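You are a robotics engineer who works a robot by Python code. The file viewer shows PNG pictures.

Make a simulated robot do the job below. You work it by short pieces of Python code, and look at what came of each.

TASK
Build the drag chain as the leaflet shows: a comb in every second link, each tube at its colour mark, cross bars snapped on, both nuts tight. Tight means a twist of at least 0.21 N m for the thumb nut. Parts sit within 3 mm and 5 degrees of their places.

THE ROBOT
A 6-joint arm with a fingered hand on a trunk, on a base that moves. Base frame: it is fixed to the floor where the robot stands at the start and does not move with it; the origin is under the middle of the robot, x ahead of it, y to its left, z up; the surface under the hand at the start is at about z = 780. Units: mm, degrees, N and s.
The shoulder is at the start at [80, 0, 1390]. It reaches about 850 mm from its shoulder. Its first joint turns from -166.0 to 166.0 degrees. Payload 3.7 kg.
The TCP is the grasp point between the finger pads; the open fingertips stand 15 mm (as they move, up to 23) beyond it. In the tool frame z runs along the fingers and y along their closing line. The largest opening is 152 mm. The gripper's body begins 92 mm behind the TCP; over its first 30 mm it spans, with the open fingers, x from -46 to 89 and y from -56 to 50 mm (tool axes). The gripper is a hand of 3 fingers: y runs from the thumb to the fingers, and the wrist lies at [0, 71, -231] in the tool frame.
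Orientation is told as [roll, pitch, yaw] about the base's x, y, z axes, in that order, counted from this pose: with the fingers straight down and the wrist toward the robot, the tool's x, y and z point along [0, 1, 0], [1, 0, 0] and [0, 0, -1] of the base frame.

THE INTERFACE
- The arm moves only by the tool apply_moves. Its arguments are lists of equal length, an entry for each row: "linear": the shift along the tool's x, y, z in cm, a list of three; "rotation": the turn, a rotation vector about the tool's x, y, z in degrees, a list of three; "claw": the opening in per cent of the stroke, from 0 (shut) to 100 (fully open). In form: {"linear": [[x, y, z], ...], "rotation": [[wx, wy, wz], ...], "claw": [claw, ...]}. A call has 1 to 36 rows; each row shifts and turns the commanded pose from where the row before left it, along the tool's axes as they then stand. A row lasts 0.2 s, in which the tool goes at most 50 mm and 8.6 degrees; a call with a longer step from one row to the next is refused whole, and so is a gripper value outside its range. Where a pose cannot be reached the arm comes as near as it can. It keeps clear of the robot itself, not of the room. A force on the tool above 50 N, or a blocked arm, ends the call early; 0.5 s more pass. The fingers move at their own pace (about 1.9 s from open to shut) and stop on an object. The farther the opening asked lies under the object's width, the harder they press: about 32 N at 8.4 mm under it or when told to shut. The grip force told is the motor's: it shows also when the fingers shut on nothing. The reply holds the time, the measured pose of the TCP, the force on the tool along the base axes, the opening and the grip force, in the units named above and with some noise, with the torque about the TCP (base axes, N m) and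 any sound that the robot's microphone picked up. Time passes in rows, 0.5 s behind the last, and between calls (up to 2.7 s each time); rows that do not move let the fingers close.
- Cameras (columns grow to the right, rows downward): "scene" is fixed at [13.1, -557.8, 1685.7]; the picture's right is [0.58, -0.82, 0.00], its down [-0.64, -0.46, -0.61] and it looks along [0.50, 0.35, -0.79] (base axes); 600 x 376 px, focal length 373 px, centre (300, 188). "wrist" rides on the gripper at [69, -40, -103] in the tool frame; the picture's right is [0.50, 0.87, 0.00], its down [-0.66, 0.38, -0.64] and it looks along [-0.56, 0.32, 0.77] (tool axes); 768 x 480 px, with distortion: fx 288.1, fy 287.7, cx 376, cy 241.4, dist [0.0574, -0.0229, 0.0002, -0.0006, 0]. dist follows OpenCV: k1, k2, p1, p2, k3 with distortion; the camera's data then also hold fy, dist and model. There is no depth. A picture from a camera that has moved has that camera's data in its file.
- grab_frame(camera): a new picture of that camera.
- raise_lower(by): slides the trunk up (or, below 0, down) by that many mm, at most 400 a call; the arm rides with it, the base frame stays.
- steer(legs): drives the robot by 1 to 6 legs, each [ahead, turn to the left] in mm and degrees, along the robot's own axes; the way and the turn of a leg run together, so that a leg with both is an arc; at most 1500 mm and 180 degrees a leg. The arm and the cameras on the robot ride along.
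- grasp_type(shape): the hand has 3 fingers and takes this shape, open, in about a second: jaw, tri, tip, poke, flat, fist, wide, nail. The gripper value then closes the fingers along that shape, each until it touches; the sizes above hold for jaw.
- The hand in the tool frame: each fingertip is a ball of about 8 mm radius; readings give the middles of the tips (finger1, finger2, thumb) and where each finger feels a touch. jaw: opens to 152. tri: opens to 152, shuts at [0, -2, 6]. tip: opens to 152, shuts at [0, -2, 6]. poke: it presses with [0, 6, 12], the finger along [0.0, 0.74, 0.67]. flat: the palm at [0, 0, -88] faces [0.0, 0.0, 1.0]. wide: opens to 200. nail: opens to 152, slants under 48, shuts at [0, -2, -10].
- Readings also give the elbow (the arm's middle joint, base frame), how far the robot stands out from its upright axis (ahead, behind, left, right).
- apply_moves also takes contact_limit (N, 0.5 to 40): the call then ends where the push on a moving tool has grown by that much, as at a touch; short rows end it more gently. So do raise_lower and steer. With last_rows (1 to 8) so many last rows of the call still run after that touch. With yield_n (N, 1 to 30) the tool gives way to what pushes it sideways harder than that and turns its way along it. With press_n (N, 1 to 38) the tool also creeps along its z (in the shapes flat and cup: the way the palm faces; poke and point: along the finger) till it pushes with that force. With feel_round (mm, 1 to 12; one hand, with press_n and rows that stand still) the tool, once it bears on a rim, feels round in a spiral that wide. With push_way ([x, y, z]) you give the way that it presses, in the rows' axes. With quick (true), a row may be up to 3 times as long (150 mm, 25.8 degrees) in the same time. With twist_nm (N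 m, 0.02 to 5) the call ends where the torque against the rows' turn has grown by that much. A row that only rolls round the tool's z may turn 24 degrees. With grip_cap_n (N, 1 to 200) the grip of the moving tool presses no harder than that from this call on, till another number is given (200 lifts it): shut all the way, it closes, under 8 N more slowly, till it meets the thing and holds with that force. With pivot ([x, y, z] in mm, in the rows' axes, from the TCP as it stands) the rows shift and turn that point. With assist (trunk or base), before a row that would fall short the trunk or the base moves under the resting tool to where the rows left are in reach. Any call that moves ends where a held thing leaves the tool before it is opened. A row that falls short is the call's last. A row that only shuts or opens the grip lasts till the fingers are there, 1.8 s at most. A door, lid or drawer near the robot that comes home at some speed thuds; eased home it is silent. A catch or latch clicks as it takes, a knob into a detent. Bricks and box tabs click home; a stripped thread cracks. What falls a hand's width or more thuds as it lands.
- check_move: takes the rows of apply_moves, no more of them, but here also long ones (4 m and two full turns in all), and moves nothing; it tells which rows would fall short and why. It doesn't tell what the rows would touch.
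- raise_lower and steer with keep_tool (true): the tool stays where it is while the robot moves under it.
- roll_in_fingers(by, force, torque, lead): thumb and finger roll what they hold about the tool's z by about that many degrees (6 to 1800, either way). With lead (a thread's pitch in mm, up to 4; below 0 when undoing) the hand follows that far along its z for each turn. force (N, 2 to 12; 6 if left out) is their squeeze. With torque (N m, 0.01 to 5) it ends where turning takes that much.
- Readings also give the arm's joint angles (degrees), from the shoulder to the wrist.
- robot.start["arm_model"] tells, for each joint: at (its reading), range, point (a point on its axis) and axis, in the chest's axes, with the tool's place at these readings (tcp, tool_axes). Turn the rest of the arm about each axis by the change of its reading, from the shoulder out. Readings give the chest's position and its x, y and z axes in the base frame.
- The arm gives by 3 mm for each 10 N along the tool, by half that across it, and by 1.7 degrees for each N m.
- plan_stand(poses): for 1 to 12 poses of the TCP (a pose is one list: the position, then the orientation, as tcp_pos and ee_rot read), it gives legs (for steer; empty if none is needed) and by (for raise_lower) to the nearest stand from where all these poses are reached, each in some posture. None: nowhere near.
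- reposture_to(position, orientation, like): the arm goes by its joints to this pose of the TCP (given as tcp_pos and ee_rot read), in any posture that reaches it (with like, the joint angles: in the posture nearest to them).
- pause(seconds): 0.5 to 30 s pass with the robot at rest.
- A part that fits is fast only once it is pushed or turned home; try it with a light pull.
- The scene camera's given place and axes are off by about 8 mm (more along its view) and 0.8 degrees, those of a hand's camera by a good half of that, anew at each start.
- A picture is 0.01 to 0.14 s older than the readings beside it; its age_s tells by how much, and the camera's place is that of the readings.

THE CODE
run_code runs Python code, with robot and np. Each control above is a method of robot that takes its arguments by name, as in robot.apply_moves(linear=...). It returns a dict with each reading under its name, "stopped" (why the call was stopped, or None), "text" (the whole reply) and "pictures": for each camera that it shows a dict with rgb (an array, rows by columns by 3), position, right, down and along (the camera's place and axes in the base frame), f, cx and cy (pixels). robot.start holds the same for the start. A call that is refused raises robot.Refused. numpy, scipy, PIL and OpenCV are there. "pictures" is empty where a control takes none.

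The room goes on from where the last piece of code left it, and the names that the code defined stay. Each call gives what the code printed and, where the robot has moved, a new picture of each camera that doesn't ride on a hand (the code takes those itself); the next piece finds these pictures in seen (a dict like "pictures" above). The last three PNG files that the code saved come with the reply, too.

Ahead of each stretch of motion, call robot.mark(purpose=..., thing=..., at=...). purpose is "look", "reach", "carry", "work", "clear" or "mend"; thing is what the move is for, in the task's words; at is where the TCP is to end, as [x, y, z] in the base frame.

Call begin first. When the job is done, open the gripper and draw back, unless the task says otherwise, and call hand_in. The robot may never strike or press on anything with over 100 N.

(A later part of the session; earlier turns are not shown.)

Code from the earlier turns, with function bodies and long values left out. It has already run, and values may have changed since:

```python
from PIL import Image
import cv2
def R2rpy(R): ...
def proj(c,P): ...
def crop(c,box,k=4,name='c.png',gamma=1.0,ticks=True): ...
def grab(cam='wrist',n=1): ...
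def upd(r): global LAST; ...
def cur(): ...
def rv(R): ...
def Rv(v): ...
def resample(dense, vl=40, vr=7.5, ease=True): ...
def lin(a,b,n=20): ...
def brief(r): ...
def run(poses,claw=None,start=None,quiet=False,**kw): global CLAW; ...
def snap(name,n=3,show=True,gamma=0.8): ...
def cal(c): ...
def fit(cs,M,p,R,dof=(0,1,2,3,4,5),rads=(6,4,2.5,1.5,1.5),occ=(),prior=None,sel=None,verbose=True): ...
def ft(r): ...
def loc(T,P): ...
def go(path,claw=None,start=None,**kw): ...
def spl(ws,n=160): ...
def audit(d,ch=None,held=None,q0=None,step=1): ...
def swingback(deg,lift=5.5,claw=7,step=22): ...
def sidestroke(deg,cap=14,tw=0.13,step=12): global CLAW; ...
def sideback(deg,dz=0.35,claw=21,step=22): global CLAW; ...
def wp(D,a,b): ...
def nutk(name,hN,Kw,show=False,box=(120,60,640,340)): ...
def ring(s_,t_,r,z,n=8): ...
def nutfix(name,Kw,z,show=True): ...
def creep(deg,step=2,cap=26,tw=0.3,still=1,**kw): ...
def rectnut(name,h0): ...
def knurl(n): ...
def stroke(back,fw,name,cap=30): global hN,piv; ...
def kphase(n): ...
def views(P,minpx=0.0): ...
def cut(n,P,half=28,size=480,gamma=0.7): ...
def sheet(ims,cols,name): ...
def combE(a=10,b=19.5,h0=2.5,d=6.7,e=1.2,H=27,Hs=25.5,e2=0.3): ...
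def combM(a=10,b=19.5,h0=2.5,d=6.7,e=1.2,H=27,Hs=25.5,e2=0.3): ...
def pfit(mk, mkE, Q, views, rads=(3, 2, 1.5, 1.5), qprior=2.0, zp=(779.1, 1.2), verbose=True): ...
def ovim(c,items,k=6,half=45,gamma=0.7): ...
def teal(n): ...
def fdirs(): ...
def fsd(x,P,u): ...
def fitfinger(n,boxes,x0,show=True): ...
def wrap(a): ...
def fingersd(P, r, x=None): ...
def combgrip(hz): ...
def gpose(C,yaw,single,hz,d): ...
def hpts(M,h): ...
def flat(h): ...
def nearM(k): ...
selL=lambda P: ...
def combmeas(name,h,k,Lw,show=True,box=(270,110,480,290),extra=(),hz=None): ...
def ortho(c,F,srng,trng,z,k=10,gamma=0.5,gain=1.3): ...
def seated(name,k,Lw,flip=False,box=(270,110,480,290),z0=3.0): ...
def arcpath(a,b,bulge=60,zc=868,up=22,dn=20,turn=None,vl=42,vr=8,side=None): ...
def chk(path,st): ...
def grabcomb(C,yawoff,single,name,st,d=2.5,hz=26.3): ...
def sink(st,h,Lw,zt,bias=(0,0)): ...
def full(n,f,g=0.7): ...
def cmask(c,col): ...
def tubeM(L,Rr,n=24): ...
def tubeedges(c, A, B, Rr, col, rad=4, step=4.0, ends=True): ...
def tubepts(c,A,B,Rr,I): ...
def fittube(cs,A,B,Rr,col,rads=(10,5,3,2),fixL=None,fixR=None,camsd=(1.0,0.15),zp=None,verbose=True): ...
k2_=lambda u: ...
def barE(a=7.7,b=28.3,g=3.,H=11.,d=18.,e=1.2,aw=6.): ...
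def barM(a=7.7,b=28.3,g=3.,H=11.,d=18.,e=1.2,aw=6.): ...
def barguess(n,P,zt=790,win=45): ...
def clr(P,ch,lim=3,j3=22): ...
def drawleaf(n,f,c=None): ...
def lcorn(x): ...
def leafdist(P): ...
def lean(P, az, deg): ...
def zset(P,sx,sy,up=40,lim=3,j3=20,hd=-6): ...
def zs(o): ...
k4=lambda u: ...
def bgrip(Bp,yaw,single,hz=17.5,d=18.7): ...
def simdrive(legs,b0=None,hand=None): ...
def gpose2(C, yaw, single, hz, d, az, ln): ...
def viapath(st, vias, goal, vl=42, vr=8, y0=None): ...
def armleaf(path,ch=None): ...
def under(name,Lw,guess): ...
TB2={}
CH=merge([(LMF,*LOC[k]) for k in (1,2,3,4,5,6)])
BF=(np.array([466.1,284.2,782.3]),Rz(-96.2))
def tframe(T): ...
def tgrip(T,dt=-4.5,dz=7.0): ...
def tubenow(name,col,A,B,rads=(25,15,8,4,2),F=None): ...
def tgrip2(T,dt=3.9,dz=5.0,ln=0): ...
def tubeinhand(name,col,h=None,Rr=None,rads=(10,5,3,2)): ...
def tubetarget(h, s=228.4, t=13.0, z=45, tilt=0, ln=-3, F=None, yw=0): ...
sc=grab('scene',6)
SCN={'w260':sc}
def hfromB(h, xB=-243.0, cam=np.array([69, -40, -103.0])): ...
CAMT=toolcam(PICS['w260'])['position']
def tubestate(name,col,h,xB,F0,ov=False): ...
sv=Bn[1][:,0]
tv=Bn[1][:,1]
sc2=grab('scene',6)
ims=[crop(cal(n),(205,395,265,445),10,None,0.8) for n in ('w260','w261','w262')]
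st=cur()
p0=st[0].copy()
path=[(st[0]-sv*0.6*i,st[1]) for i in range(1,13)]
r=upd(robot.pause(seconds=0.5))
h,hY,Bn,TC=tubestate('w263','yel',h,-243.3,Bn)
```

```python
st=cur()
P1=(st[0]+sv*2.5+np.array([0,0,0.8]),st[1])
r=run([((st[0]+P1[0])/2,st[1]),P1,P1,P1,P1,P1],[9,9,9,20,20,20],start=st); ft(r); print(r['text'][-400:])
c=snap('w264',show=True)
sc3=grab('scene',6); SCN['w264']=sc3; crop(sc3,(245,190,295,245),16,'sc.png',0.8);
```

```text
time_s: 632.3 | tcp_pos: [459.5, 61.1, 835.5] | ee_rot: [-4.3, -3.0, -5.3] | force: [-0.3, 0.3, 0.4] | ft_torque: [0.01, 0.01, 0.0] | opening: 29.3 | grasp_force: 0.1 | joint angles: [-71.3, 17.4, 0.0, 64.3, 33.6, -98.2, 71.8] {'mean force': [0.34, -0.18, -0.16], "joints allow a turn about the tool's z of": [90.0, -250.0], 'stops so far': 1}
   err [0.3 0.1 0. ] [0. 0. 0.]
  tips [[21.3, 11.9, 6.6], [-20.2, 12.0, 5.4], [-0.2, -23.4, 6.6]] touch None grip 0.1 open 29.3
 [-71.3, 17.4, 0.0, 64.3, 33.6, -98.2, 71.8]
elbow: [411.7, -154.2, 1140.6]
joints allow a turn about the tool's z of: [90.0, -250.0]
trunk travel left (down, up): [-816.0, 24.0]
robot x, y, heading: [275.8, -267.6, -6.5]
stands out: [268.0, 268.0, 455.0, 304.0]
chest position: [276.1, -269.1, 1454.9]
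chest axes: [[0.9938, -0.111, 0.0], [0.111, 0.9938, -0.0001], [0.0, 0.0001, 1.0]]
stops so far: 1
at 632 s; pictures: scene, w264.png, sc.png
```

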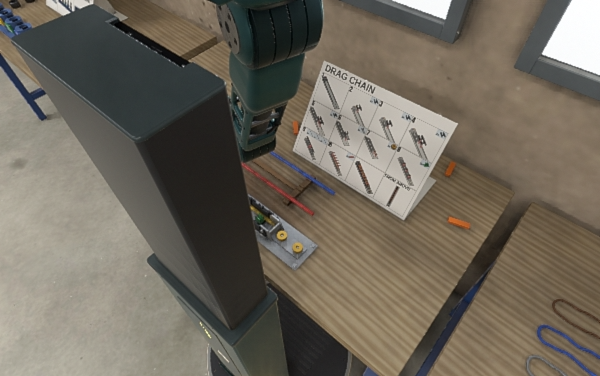

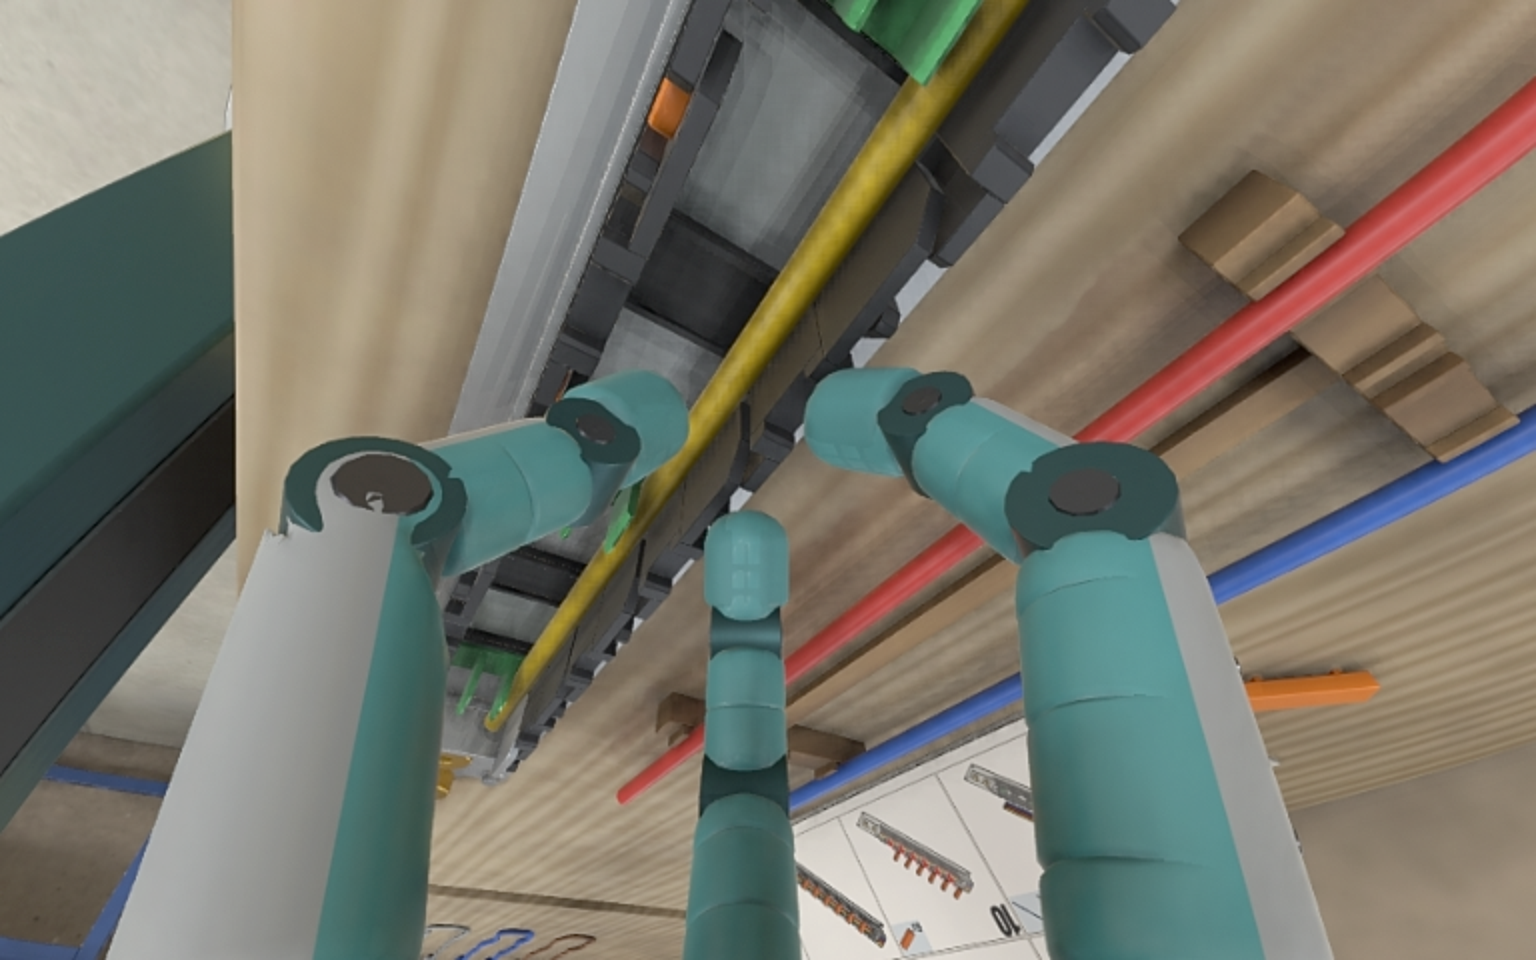

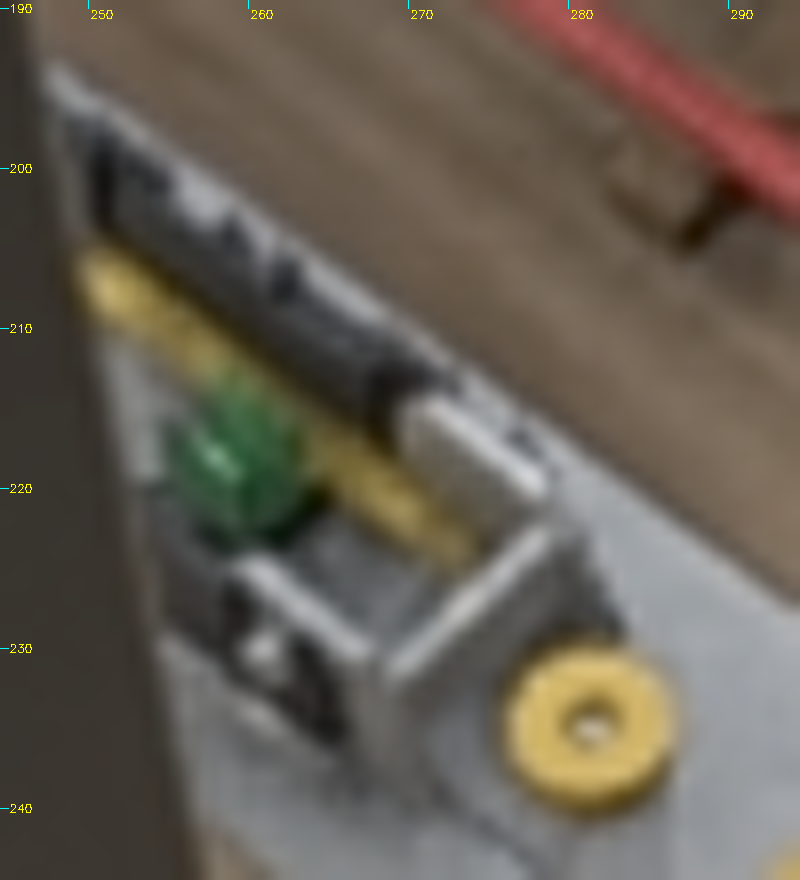

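```python
c=cal('w264'); Fn=fit(c,CH,Bn[0],Bn[1],dof=(0,1,2,5),rads=(4,2.5,1.5,1.5))
W=lambda p:Fn[0]+Fn[1]@np.array(p,float)
box=(215,315,290,395); im=crop(c,box,12,None,0.6)
for s in (455,460,465,470):
    for a in np.radians(np.arange(0,360,30)):
        q=(proj(c,W([s,13.8+4.8*np.cos(a),11.5+4.8*np.sin(a)]))-box[:2]+.5)*12; cv2.circle(im,tuple(q.round().astype(int).tolist()),1,(255,0,0) if s%10 else (0,0,255),-1)
for t in np.arange(-20,20.1,2):
    for z in (26.8,4):
        q=(proj(c,W([471.9,t,z]))-box[:2]+.5)*12; cv2.circle(im,tuple(q.round().astype(int).tolist()),2,(0,255,255),-1)
Image.fromarray(im).save('a.png')
T=fittube([c],W([-19,13.8,11.5]),W([465,13.8,11.5]),4.8,'yel',rads=(4,3,2),fixL=484.5,fixR=4.8,camsd=(0.01,0.01)); print(loc(Fn,T[0]),loc(Fn,T[1]))
for n in ('w260','w262','w264'):
    for col in ('red','blu'):
        T=fittube([cal(n)],TB2[col][0],TB2[col][1],4.8,col,fixL=484.5,zp=(799,0.1),camsd=(0.01,0.01))
```

```text
fit n [1656] of [1805] rms 0.31 p [465.18 282.78 781.92] rpy [  0.     0.   -96.06] sd [0.05 0.11 0.09 0.03]
yel [481.3 250.5 778.3] [ 428.7 -231.1  775.1] R 4.79 L 484.5 yaw -96.23 n [(155, 0, 3)] rms 0.66
[[30.37694058 19.39779444 -3.65194182]] [[514.86719201  17.90671303  -6.82579395]]
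red [569.1 230.6 799. ] [ 516.7 -251.1  799. ] R 4.78 L 484.5 yaw -96.2 n [(148, 0, 5)] rms 0.37
blu [664.8 220.3 799. ] [ 612.6 -261.3  799. ] R 4.58 L 484.5 yaw -96.18 n [(97, 0, 0)] rms 0.79
red [570.  229.7 799. ] [ 517.4 -251.9  799. ] R 4.78 L 484.5 yaw -96.23 n [(144, 0, 4)] rms 0.47
blu [667.2 219.7 799. ] [ 612.9 -261.7  799. ] R 4.49 L 484.5 yaw -96.44 n [(89, 0, 0)] rms 0.76
red [569.6 231.4 799. ] [ 516.2 -250.1  799. ] R 4.77 L 484.5 yaw -96.32 n [(149, 0, 4)] rms 0.45
blu [665.9 219.9 799. ] [ 610.8 -261.4  799. ] R 4.51 L 484.5 yaw -96.53 n [(98, 0, 0)] rms 0.78
at 632 s; pictures: a.png
```

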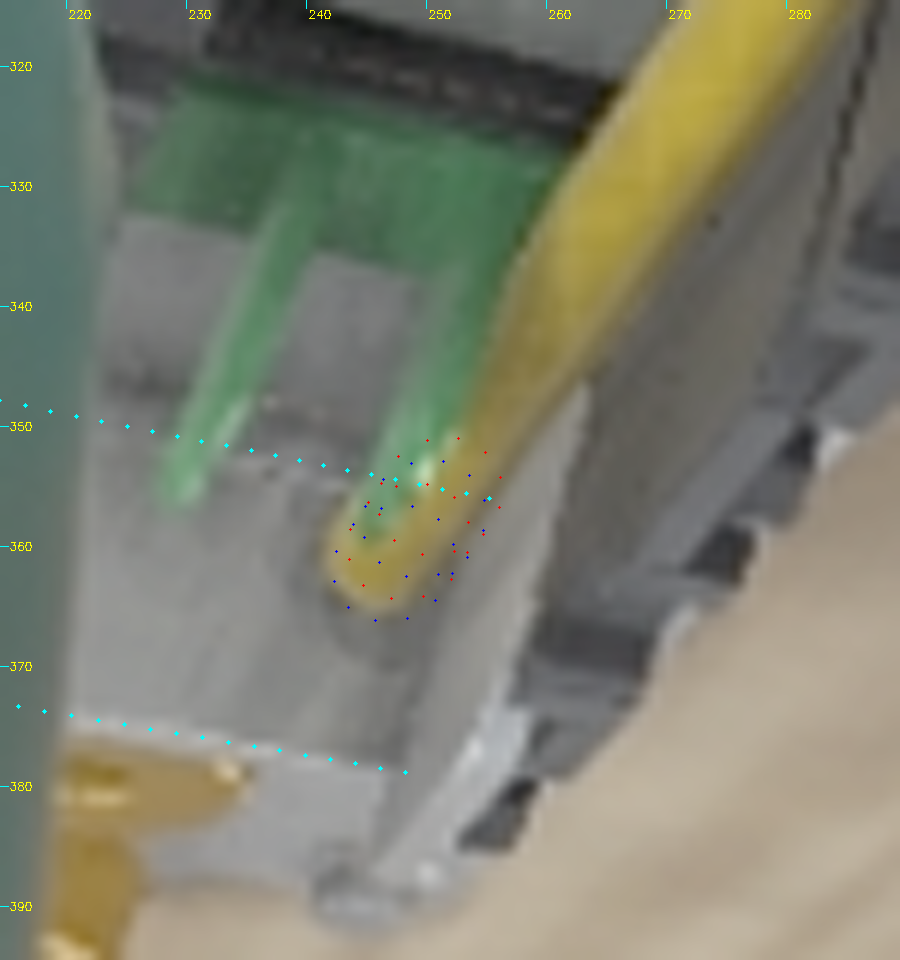

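```python
def picktube(T,col,name,ln=-3):
    G=tgrip2(T,dt=4.0,dz=4.0,ln=ln); F3=tframe(T)
    robot.mark(purpose='reach',thing=col+' tube',at=G[0].round(1).tolist())
    st=cur(); Hv=(G[0]+[0,0,24]+F3[1][:,1]*0.7,G[1])
    a=(st[0]+[0,0,12]+(Hv[0]-st[0])*0.12,st[1]@Rv(rv(st[1].T@Hv[1])*0.1)); b=(np.r_[(st[0]+(Hv[0]-st[0])*0.75)[:2],st[0][2]+11],st[1]@Rv(rv(st[1].T@Hv[1])*0.8))
    path=resample(spl([st,a,b,Hv]),26,7); audit(path)
    r=go(path,24,start=st)
    st=Hv; G1=(G[0]+F3[1][:,1]*0.4,G[1])
    r=run(lin(st,G1,5)[1:],[24,24,23,22,21],start=st,contact_limit=5)
    if r['stopped']: return None
    st=cur(); cl=[17,14,11.5,9,9,9]
    r=run([G]*len(cl),cl,start=st,grip_cap_n=5); ft(r)
    snap(name,show=True); return G
TR=(np.array([569.8,231.0,799.]),np.array([516.5,-250.5,799.]),4.8)
G=picktube(TR,'red','w265')
h=tubeinhand('w265','red'); print(np.round(hfromB(h,-242.5,CAMT),1))
```

```text
q min [ -70.   12.   69.   30. -107.   55.] max [ -53.   16.   76.   34. -101.   72.] jump 5.1 leaf 131.0 wall 397.0 low [824, 834, 835, 828, 815, 808]
time_s: 633.9 | tcp_pos: [547.6, -10.2, 824.4] | ee_rot: [0.3, -2.8, -5.9] | force: [-0.9, 0.7, -1.0] | ft_torque: [0.02, -0.04, 0.02] | opening: 35.0 | grasp_force: 0.0 | joint angles: [-52.6, 12.8, 0.0, 69.1, 29.6, -104.5, 53.8] {"joints allow a turn about the tool's z of": [110.0, -40.0], 'stops so far': 1}
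   err [-0.   0.  -2.8] [0.32 0.17 0.43]
time_s: 635.3 | tcp_pos: [548.3, -8.1, 801.7] | ee_rot: [0.2, -3.0, -6.0] | force: [-0.8, 0.4, 0.4] | ft_torque: [0.01, -0.04, 0.0] | opening: 31.8 | grasp_force: 0.0 | joint angles: [-52.7, 14.5, 0.0, 61.4, 28.9, -99.3, 51.0] {"joints allow a turn about the tool's z of": [110.0, -230.0], 'stops so far': 1}
   err [ 1.   2.1 -1.5] [ 0.2  -0.02  0.33]
time_s: 637.3 | tcp_pos: [546.1, -12.1, 805.5] | ee_rot: [0.1, -3.0, -6.5] | force: [0.7, -0.3, 0.2] | ft_torque: [0.0, 0.03, 0.03] | opening: 19.1 | grasp_force: 5.5 | joint angles: [-52.6, 13.6, 0.0, 63.2, 29.1, -99.9, 51.8] {'mean force': [0.62, -0.12, 0.04], 'touch': [[11.8, -0.3, 3.7], [-12.4, 0.1, 3.8], [0.5, -9.1, 4.9]], "joints allow a turn about the tool's z of": [110.0, -240.0], 'stops so far': 1}
   err [-0.8 -1.9  2.3] [ 0.1  -0.01 -0.18]
  tips [[11.8, 7.0, 4.2], [-11.8, 7.6, 3.9], [0.5, -16.1, 4.9]] touch [[11.8, -0.3, 3.7], [-12.4, 0.1, 3.8], [0.5, -9.1, 4.9]] grip 5.5 open 19.1
w265 at x=0 [ 0.   -4.35  5.15] yaw dy/ds 0.37 pitch dz/ds 0.46 B [-248.8   -2.7    7.2] ends 4
[[ 242.    -5.2    5.2]
 [-242.5   -3.5    5.2]]
at 637 s; pictures: scene, w265.png
```

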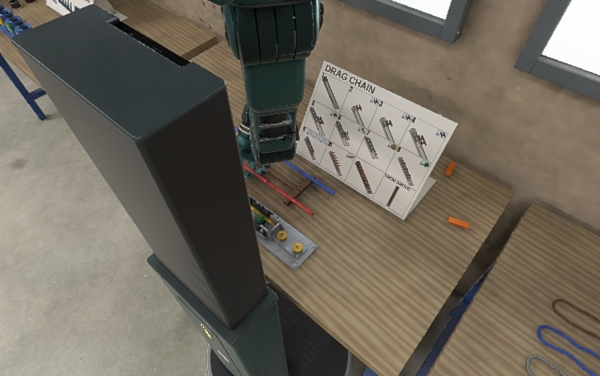

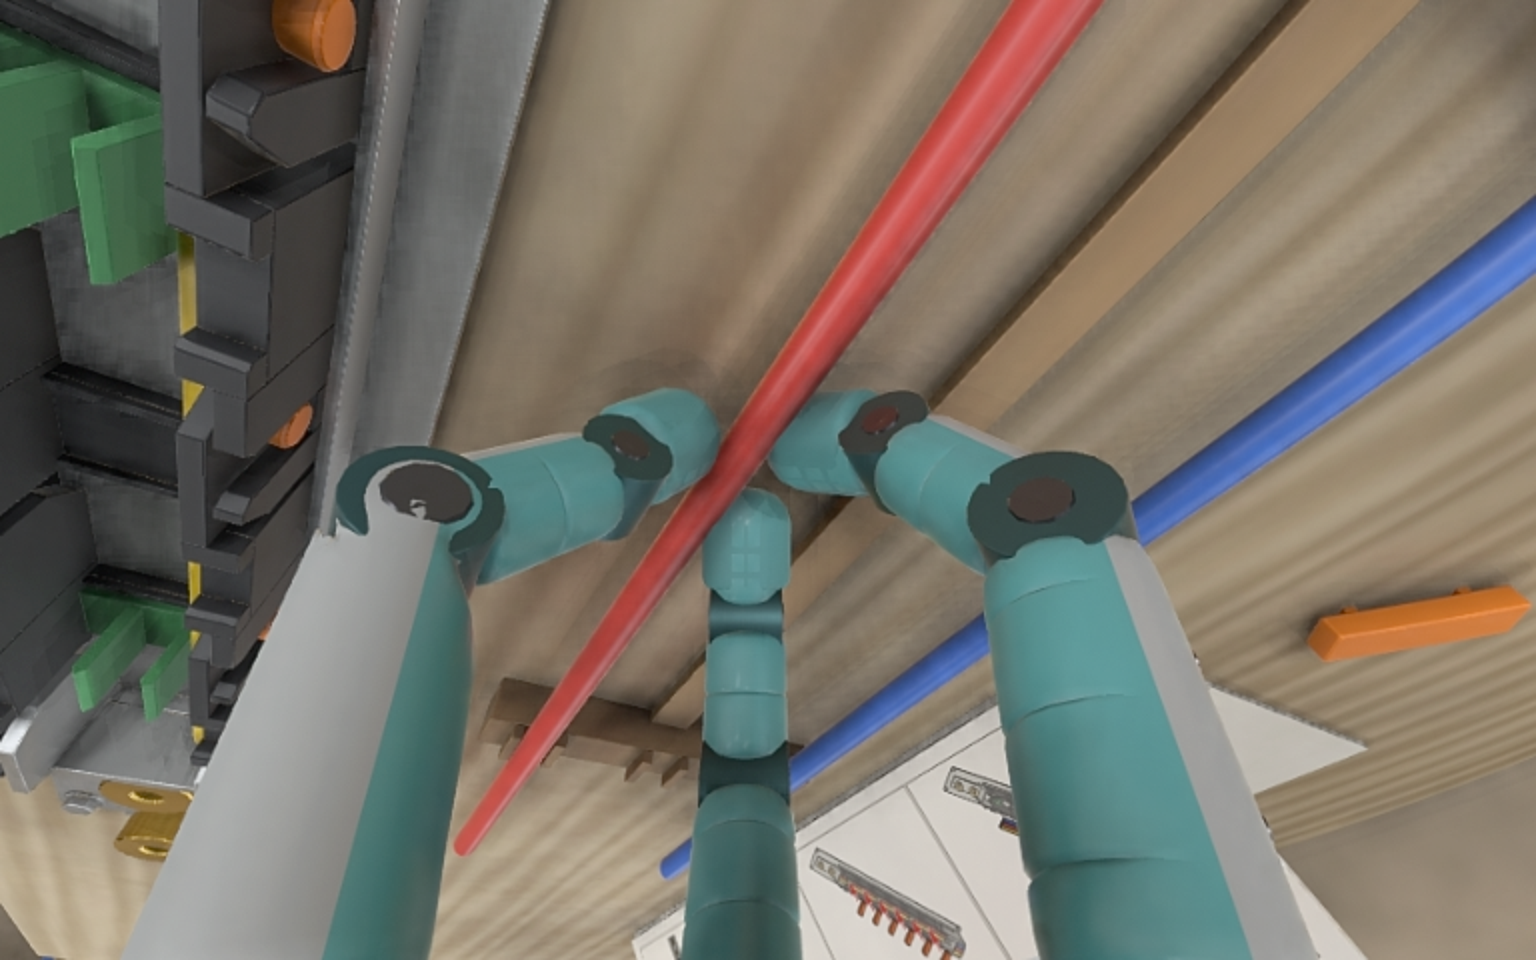

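```python
st=cur()
robot.mark(purpose='carry',thing='red tube',at=(BF[0]+BF[1]@[224,4.4,53]).round(1).tolist())
path=[(st[0]+[0,0,z],st[1]) for z in (3,9,17,27,36,42,45)]
r=run(path,9,start=st); ft(r)
c=snap('w266',show=True)
h=tubeinhand('w266','red',h); print(np.round(hfromB(h,-242.5,CAMT),1))
```

```text
time_s: 639.2 | tcp_pos: [545.3, -10.8, 849.5] | ee_rot: [0.1, -3.1, -6.4] | force: [0.1, 0.4, -0.7] | ft_torque: [0.02, -0.02, 0.01] | opening: 18.4 | grasp_force: 4.7 | joint angles: [-52.8, 11.3, 0.0, 76.5, 30.6, -109.3, 57.6] {'touch': [[12.7, -0.3, 5.3], [-12.7, -0.5, 4.0], [0.6, -10.1, 4.9]], "joints allow a turn about the tool's z of": [110.0, -10.0], 'stops so far': 1}
   err [-0.8  1.3 -1. ] [-0.01 -0.1   0.1 ]
  tips [[12.3, 7.2, 4.6], [-11.8, 7.6, 3.9], [0.5, -16.1, 4.9]] touch [[12.7, -0.3, 5.3], [-12.7, -0.5, 4.0], [0.6, -10.1, 4.9]] grip 4.7 open 18.4
w266 at x=0 [ 0.   -4.54  5.44] yaw dy/ds -0.11 pitch dz/ds -0.54 B [-246.1   -5.     3.1] ends 5
[[ 241.9   -3.7    8.8]
 [-242.5   -5.4    2. ]]
at 639 s; pictures: scene, w266.png
```

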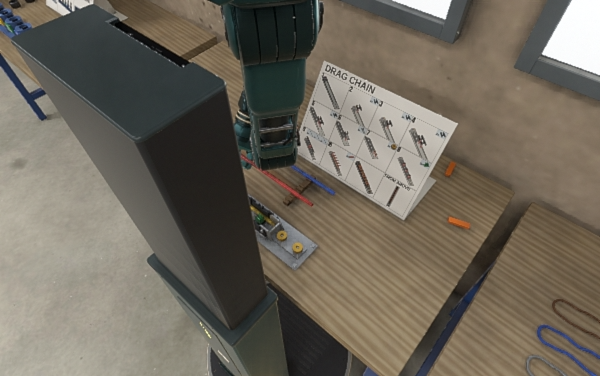

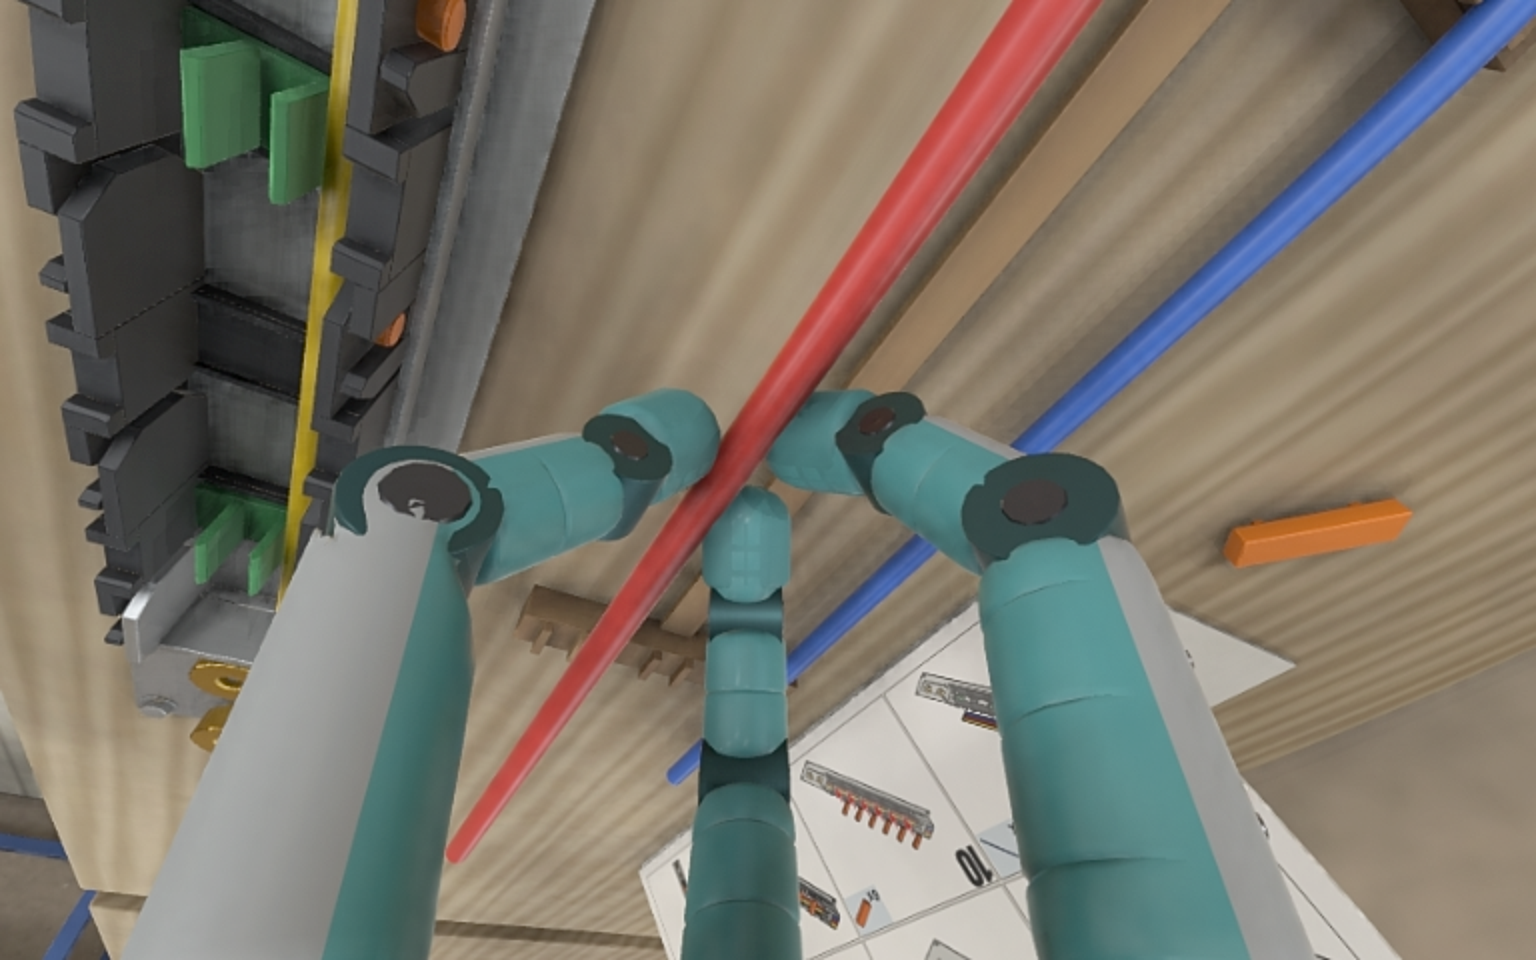

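```python
hR=hfromB(h,-244,CAMT)
def carrytube(h2,t,name,col,h,xB):
    Hv=tubetarget(h2,228.5,t,58,tilt=2.5,F=Bn); st=cur()
    mid=((st[0]+Hv[0])/2+[0,0,5],st[1]@Rv(rv(st[1].T@Hv[1])/2))
    d=spl([st,mid,Hv]); n=8 if np.linalg.norm(Hv[0]-st[0])<150 else 11; f=np.sin(np.linspace(0,np.pi/2,n+1)[1:])**2; path=[d[int(round(x*159))] for x in f]
    audit(path); print('lowest end',[round(min(loc(Bn,p[0]+p[1]@e)[0][2] for e in h2)) for p in path])
    r=go(path,9,start=st); ft(r); snap(name,show=True)
    return tubestate(name,col,h,xB,Bn)
h,hR,Bn,TC=carrytube(hR,0.0,'w267','red',h,-244)
sc4=grab('scene',6); crop(sc4,(255,198,295,240),20,'sc.png',0.8); print(proj(sc4,TC[0]+TC[1]@hR[1]))
```

```text
q min [ -73.   10.   74.   31. -110.   59.] max [ -54.   13.   79.   35. -100.   75.] jump 3.8 leaf 145.0 wall 404.0 low [830, 831, 833, 833, 832, 830, 828, 827]
lowest end [58, 59, 59, 58, 55, 51, 48, 47]
time_s: 641.3 | tcp_pos: [446.0, 57.3, 847.6] | ee_rot: [-2.1, -2.7, -5.8] | force: [0.0, 0.3, -0.2] | ft_torque: [0.03, -0.01, -0.04] | opening: 18.7 | grasp_force: 4.8 | joint angles: [-72.3, 13.4, 0.0, 72.9, 35.1, -99.5, 74.4] {'touch': [[11.7, -0.8, 4.2], [-11.5, 0.0, 3.3], [-0.7, -8.8, 4.1]], "joints allow a turn about the tool's z of": [90.0, -40.0], 'stops so far': 1}
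   err [0.6 0.3 0.9] [-0.25  0.32  0.01]
  tips [[12.5, 7.0, 3.5], [-11.7, 6.9, 4.8], [0.6, -15.3, 4.8]] touch [[11.7, -0.8, 4.2], [-11.5, 0.0, 3.3], [-0.7, -8.8, 4.1]] grip 4.8 open 18.7
w267 at x=0 [ 0.   -4.58  4.47] yaw dy/ds -0.1 pitch dz/ds 0.32 B [-243.4   -5.     5.8] ends 5
  frame [ 1.1 -0.3  0.1] [0.   0.   0.07] hand [[240.5, -4.2, 2.9], [-244.0, -4.9, 6.0]]
  A [-14.1  -0.1  51.9] mid [228.1   0.1  59.2] B [470.2   0.4  66.6]
[272.81428284 219.6098468 ]
at 641 s; pictures: scene, w267.png, sc.png
```

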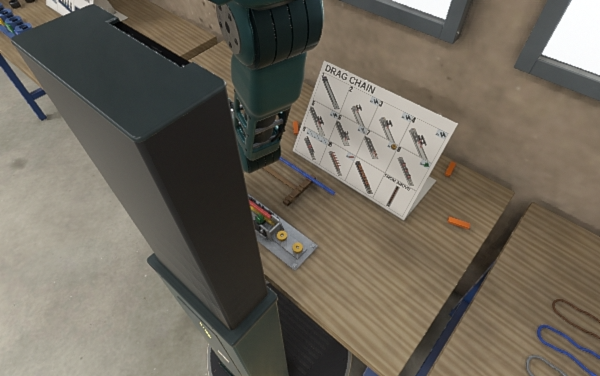

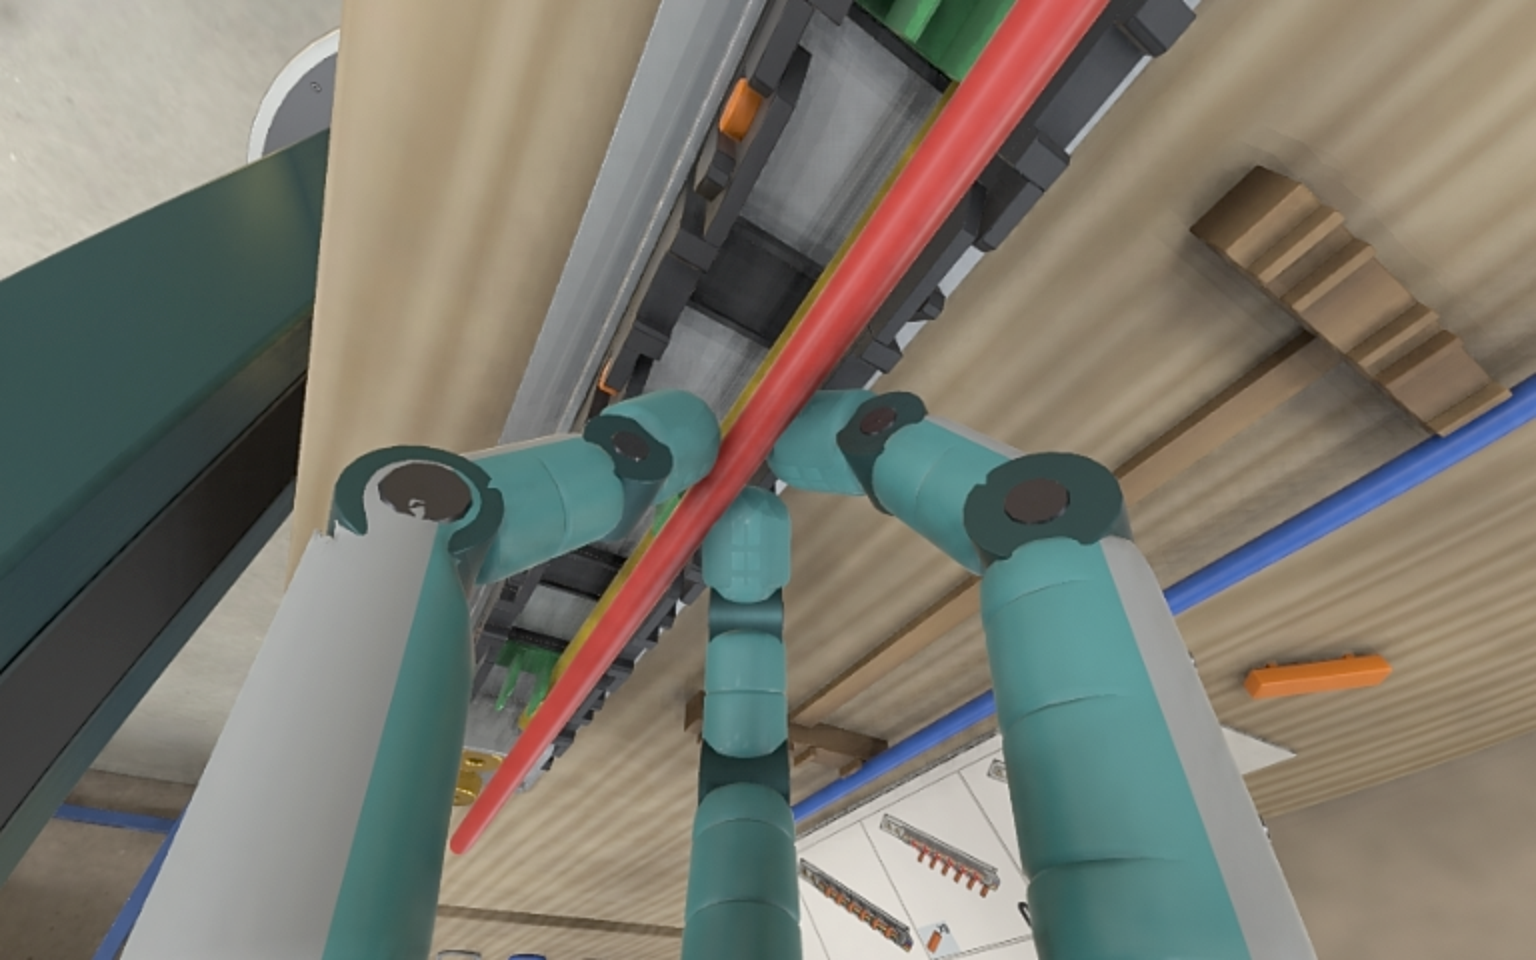

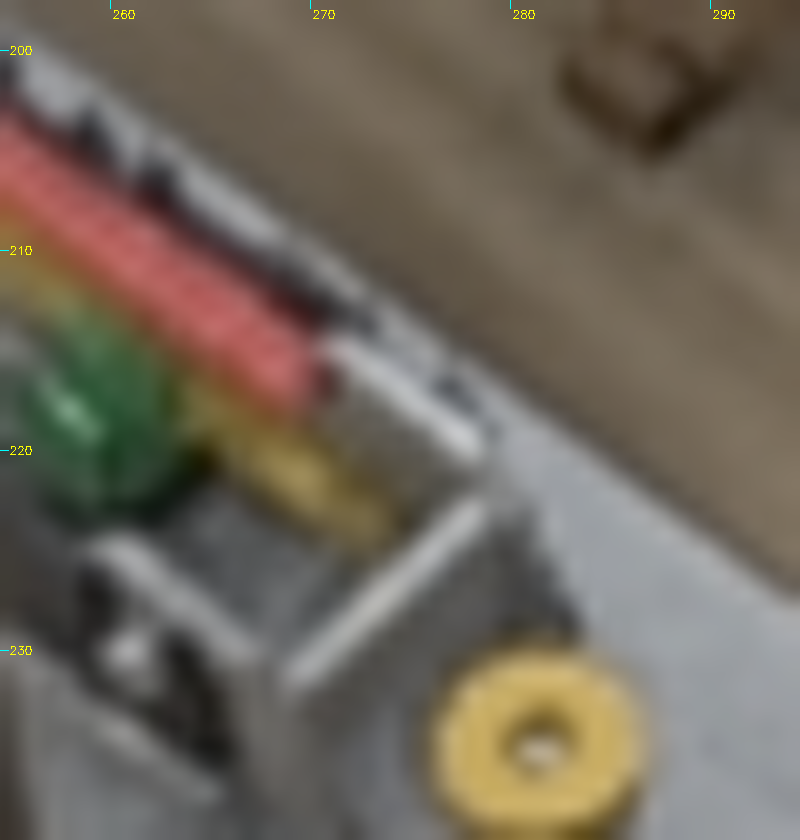

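```python
hR=hfromB(h,-240,CAMT)
Gt=tubetarget(hR,228.0,0.0,48.0,tilt=4.8,F=Bn); print(loc(Bn,Gt[0]),R2rpy(Gt[1]),[loc(Bn,Gt[0]+Gt[1]@p).round(1).tolist() for p in hR])
st=TC
P1=(st[0]+(Gt[0]-st[0])*0.3+sv*2.5,st[1]@Rv(rv(st[1].T@Gt[1])*0.15))
d=spl([st,P1,Gt]); f=np.sin(np.linspace(0,np.pi/2,8)[1:])**2; path=[d[int(round(x*159))] for x in f]
r=go(path,9,start=st,contact_limit=3); ft(r)
c=snap('w268',show=True)
h,hR,Bn,TC=tubestate('w268','red',h,-240,Bn); print(loc(Bn,TC[0]))
```

```text
[[229.82698327   4.33956889  52.87396478]] [-4.88376062 -2.97363839 -5.69445313] [[[-13.4, -0.0, 27.7]], [[469.4, -0.0, 68.3]]]
time_s: 643.2 | tcp_pos: [446.9, 54.7, 835.0] | ee_rot: [-4.5, -3.3, -5.7] | force: [-0.7, -0.3, 0.6] | ft_torque: [0.01, -0.01, -0.01] | opening: 17.8 | grasp_force: 5.0 | joint angles: [-72.8, 14.8, 0.0, 68.4, 33.9, -98.4, 74.4] {'touch': [[13.8, -0.3, 5.4], [-12.3, 0.4, 5.9], [0.3, -9.7, 4.6]], "joints allow a turn about the tool's z of": [90.0, -60.0], 'stops so far': 1}
   err [ 1.5  0.6 -0.3] [ 0.35 -0.36  0.02]
  tips [[12.4, 7.1, 5.8], [-11.7, 6.9, 4.8], [0.2, -15.6, 4.7]] touch [[13.8, -0.3, 5.4], [-12.3, 0.4, 5.9], [0.3, -9.7, 4.6]] grip 5.0 open 17.8
w268 at x=0 [ 0.   -5.13  3.34] yaw dy/ds 0.12 pitch dz/ds -0.05 B [-243.7   -4.6    3.1] ends 5
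  frame [ 0.3 -0.4 -0.3] [0.   0.   0.06] hand [[244.5, -5.2, 4.7], [-240.0, -5.0, 2.0]]
  A [-13.1  -0.3  29.1] mid [228.3  -0.   49.4] B [469.7   0.3  69.7]
[[230.28443525   4.9128621   53.21125715]]
at 643 s; pictures: scene, w268.png
```

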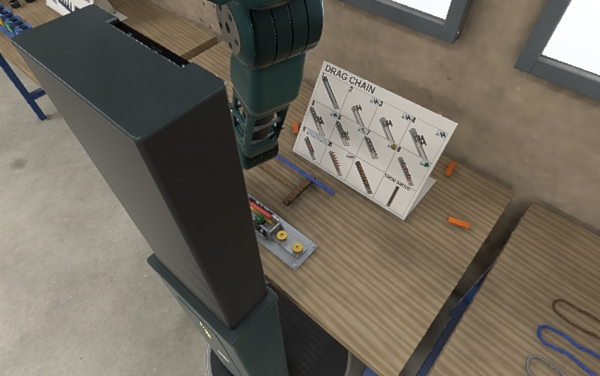

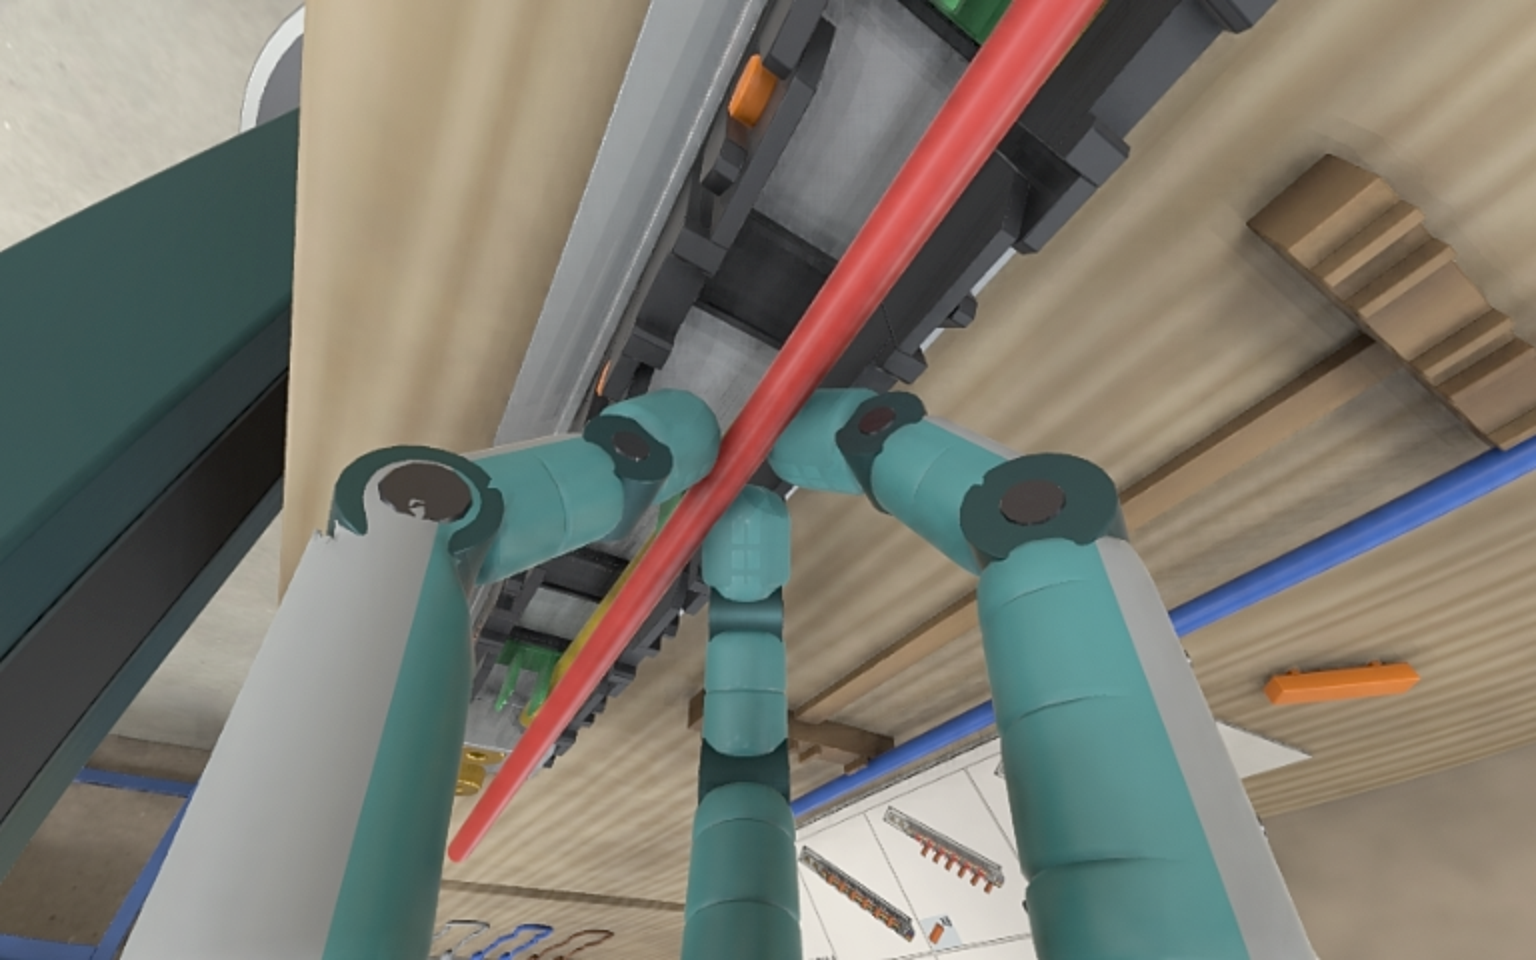

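```python
def touchdrop(col,name,h,xB,t0,dz=-1.0,dt=0.0,n=22):
    global Bn
    st=cur(); p0=st[0].copy()
    path=[(st[0]-sv*0.75*i+(np.array([0,0,dz])+tv*dt)*min(1,i/3),st[1]) for i in range(1,n+1)]
    r=run(path,9,start=st,contact_limit=1.8); ft(r); print('moved',(loc(Bn,cur()[0])-loc(Bn,p0)).round(1))
    snap(name,show=False); h,h2,Bn,TC=tubestate(name,col,h,xB,Bn); E=[loc(Bn,TC[0]+TC[1]@p)[0] for p in h2]; print('TCP',loc(Bn,TC[0]).round(1))
    ok=bool(r['stopped']) and 'force on the tool changed' in r['stopped'] and abs(E[0][1]-t0)<2 and abs(E[1][1]-t0)<2.5 and E[0][2]<35 and -25<E[0][0]<-15
    print('ok',ok); return ok,h
def letgo(name,back=2.6,up=0.8):
    st=cur(); P1=(st[0]+sv*back+np.array([0,0,up]),st[1])
    r=run([((st[0]+P1[0])/2,st[1]),P1,P1,P1,P1,P1],[9,9,9,20,20,20],start=st); ft(r); snap(name,show=True)
ok,h=touchdrop('red','w269',h,-240,0.0)
if ok: letgo('w270',up=0.3)
else: full('w269','a.png')
```

```text
time_s: 646.3 | tcp_pos: [447.3, 61.3, 835.4] | ee_rot: [-4.5, -3.1, -5.7] | force: [0.0, -1.7, -0.2] | ft_torque: [-0.03, 0.02, 0.02] | opening: 18.3 | grasp_force: 5.2 | joint angles: [-73.1, 16.3, 0.0, 66.1, 34.0, -97.5, 74.2] {'stopped': "stopped in row 13: the force on the tool changed by as much as was asked; the commanded pose now lies on the row's line, as far along as the tool got", 'touch': [[13.0, -0.2, 3.7], [-12.7, 0.2, 5.7], [0.0, -8.6, 5.0]], "joints allow a turn about the tool's z of": [90.0, -250.0], 'stops so far': 1, 'stopped in row 13': "the force on the tool changed by as much as was asked; the commanded pose now lies on the row's line, as far along as the tool got"}
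   err [-1.3 -9.8  1.4] [0.02 0.2  0.  ]
  tips [[12.1, 6.7, 3.7], [-11.7, 6.9, 4.8], [0.2, -15.6, 4.7]] touch [[13.0, -0.2, 3.7], [-12.7, 0.2, 5.7], [0.0, -8.6, 5.0]] grip 5.2 open 18.3
moved [[-6.6 -0.3  0.4]]
w269 at x=0 [ 0.   -5.15  3.07] yaw dy/ds 0.06 pitch dz/ds 0.11 B [-246.4   -4.9    3.5] ends 5
  frame [ 0.6 -0.6 -0.3] [0.   0.   0.15] hand [[244.5, -4.7, 4.6], [-240.0, -5.6, 1.6]]
  A [-20.1   0.2  28.7] mid [221.3  -0.2  49. ] B [462.7  -0.6  69.4]
TCP [[223.3   4.7  52.6]]
ok True
time_s: 648.5 | tcp_pos: [446.6, 59.4, 834.2] | ee_rot: [-4.5, -3.1, -5.7] | force: [0.5, 0.0, -0.1] | ft_torque: [-0.02, 0.0, -0.02] | opening: 29.9 | grasp_force: 0.1 | joint angles: [-73.0, 15.9, 0.0, 66.6, 33.9, -97.6, 74.1] {'mean force': [0.35, -0.01, 0.1], "joints allow a turn about the tool's z of": [90.0, -250.0], 'stops so far': 1}
   err [-0.4  0.7 -1.5] [0. 0. 0.]
  tips [[21.0, 11.2, 6.9], [-20.4, 10.6, 5.6], [-0.3, -22.5, 5.3]] touch None grip 0.1 open 29.9
at 649 s; pictures: scene, w270.png
```

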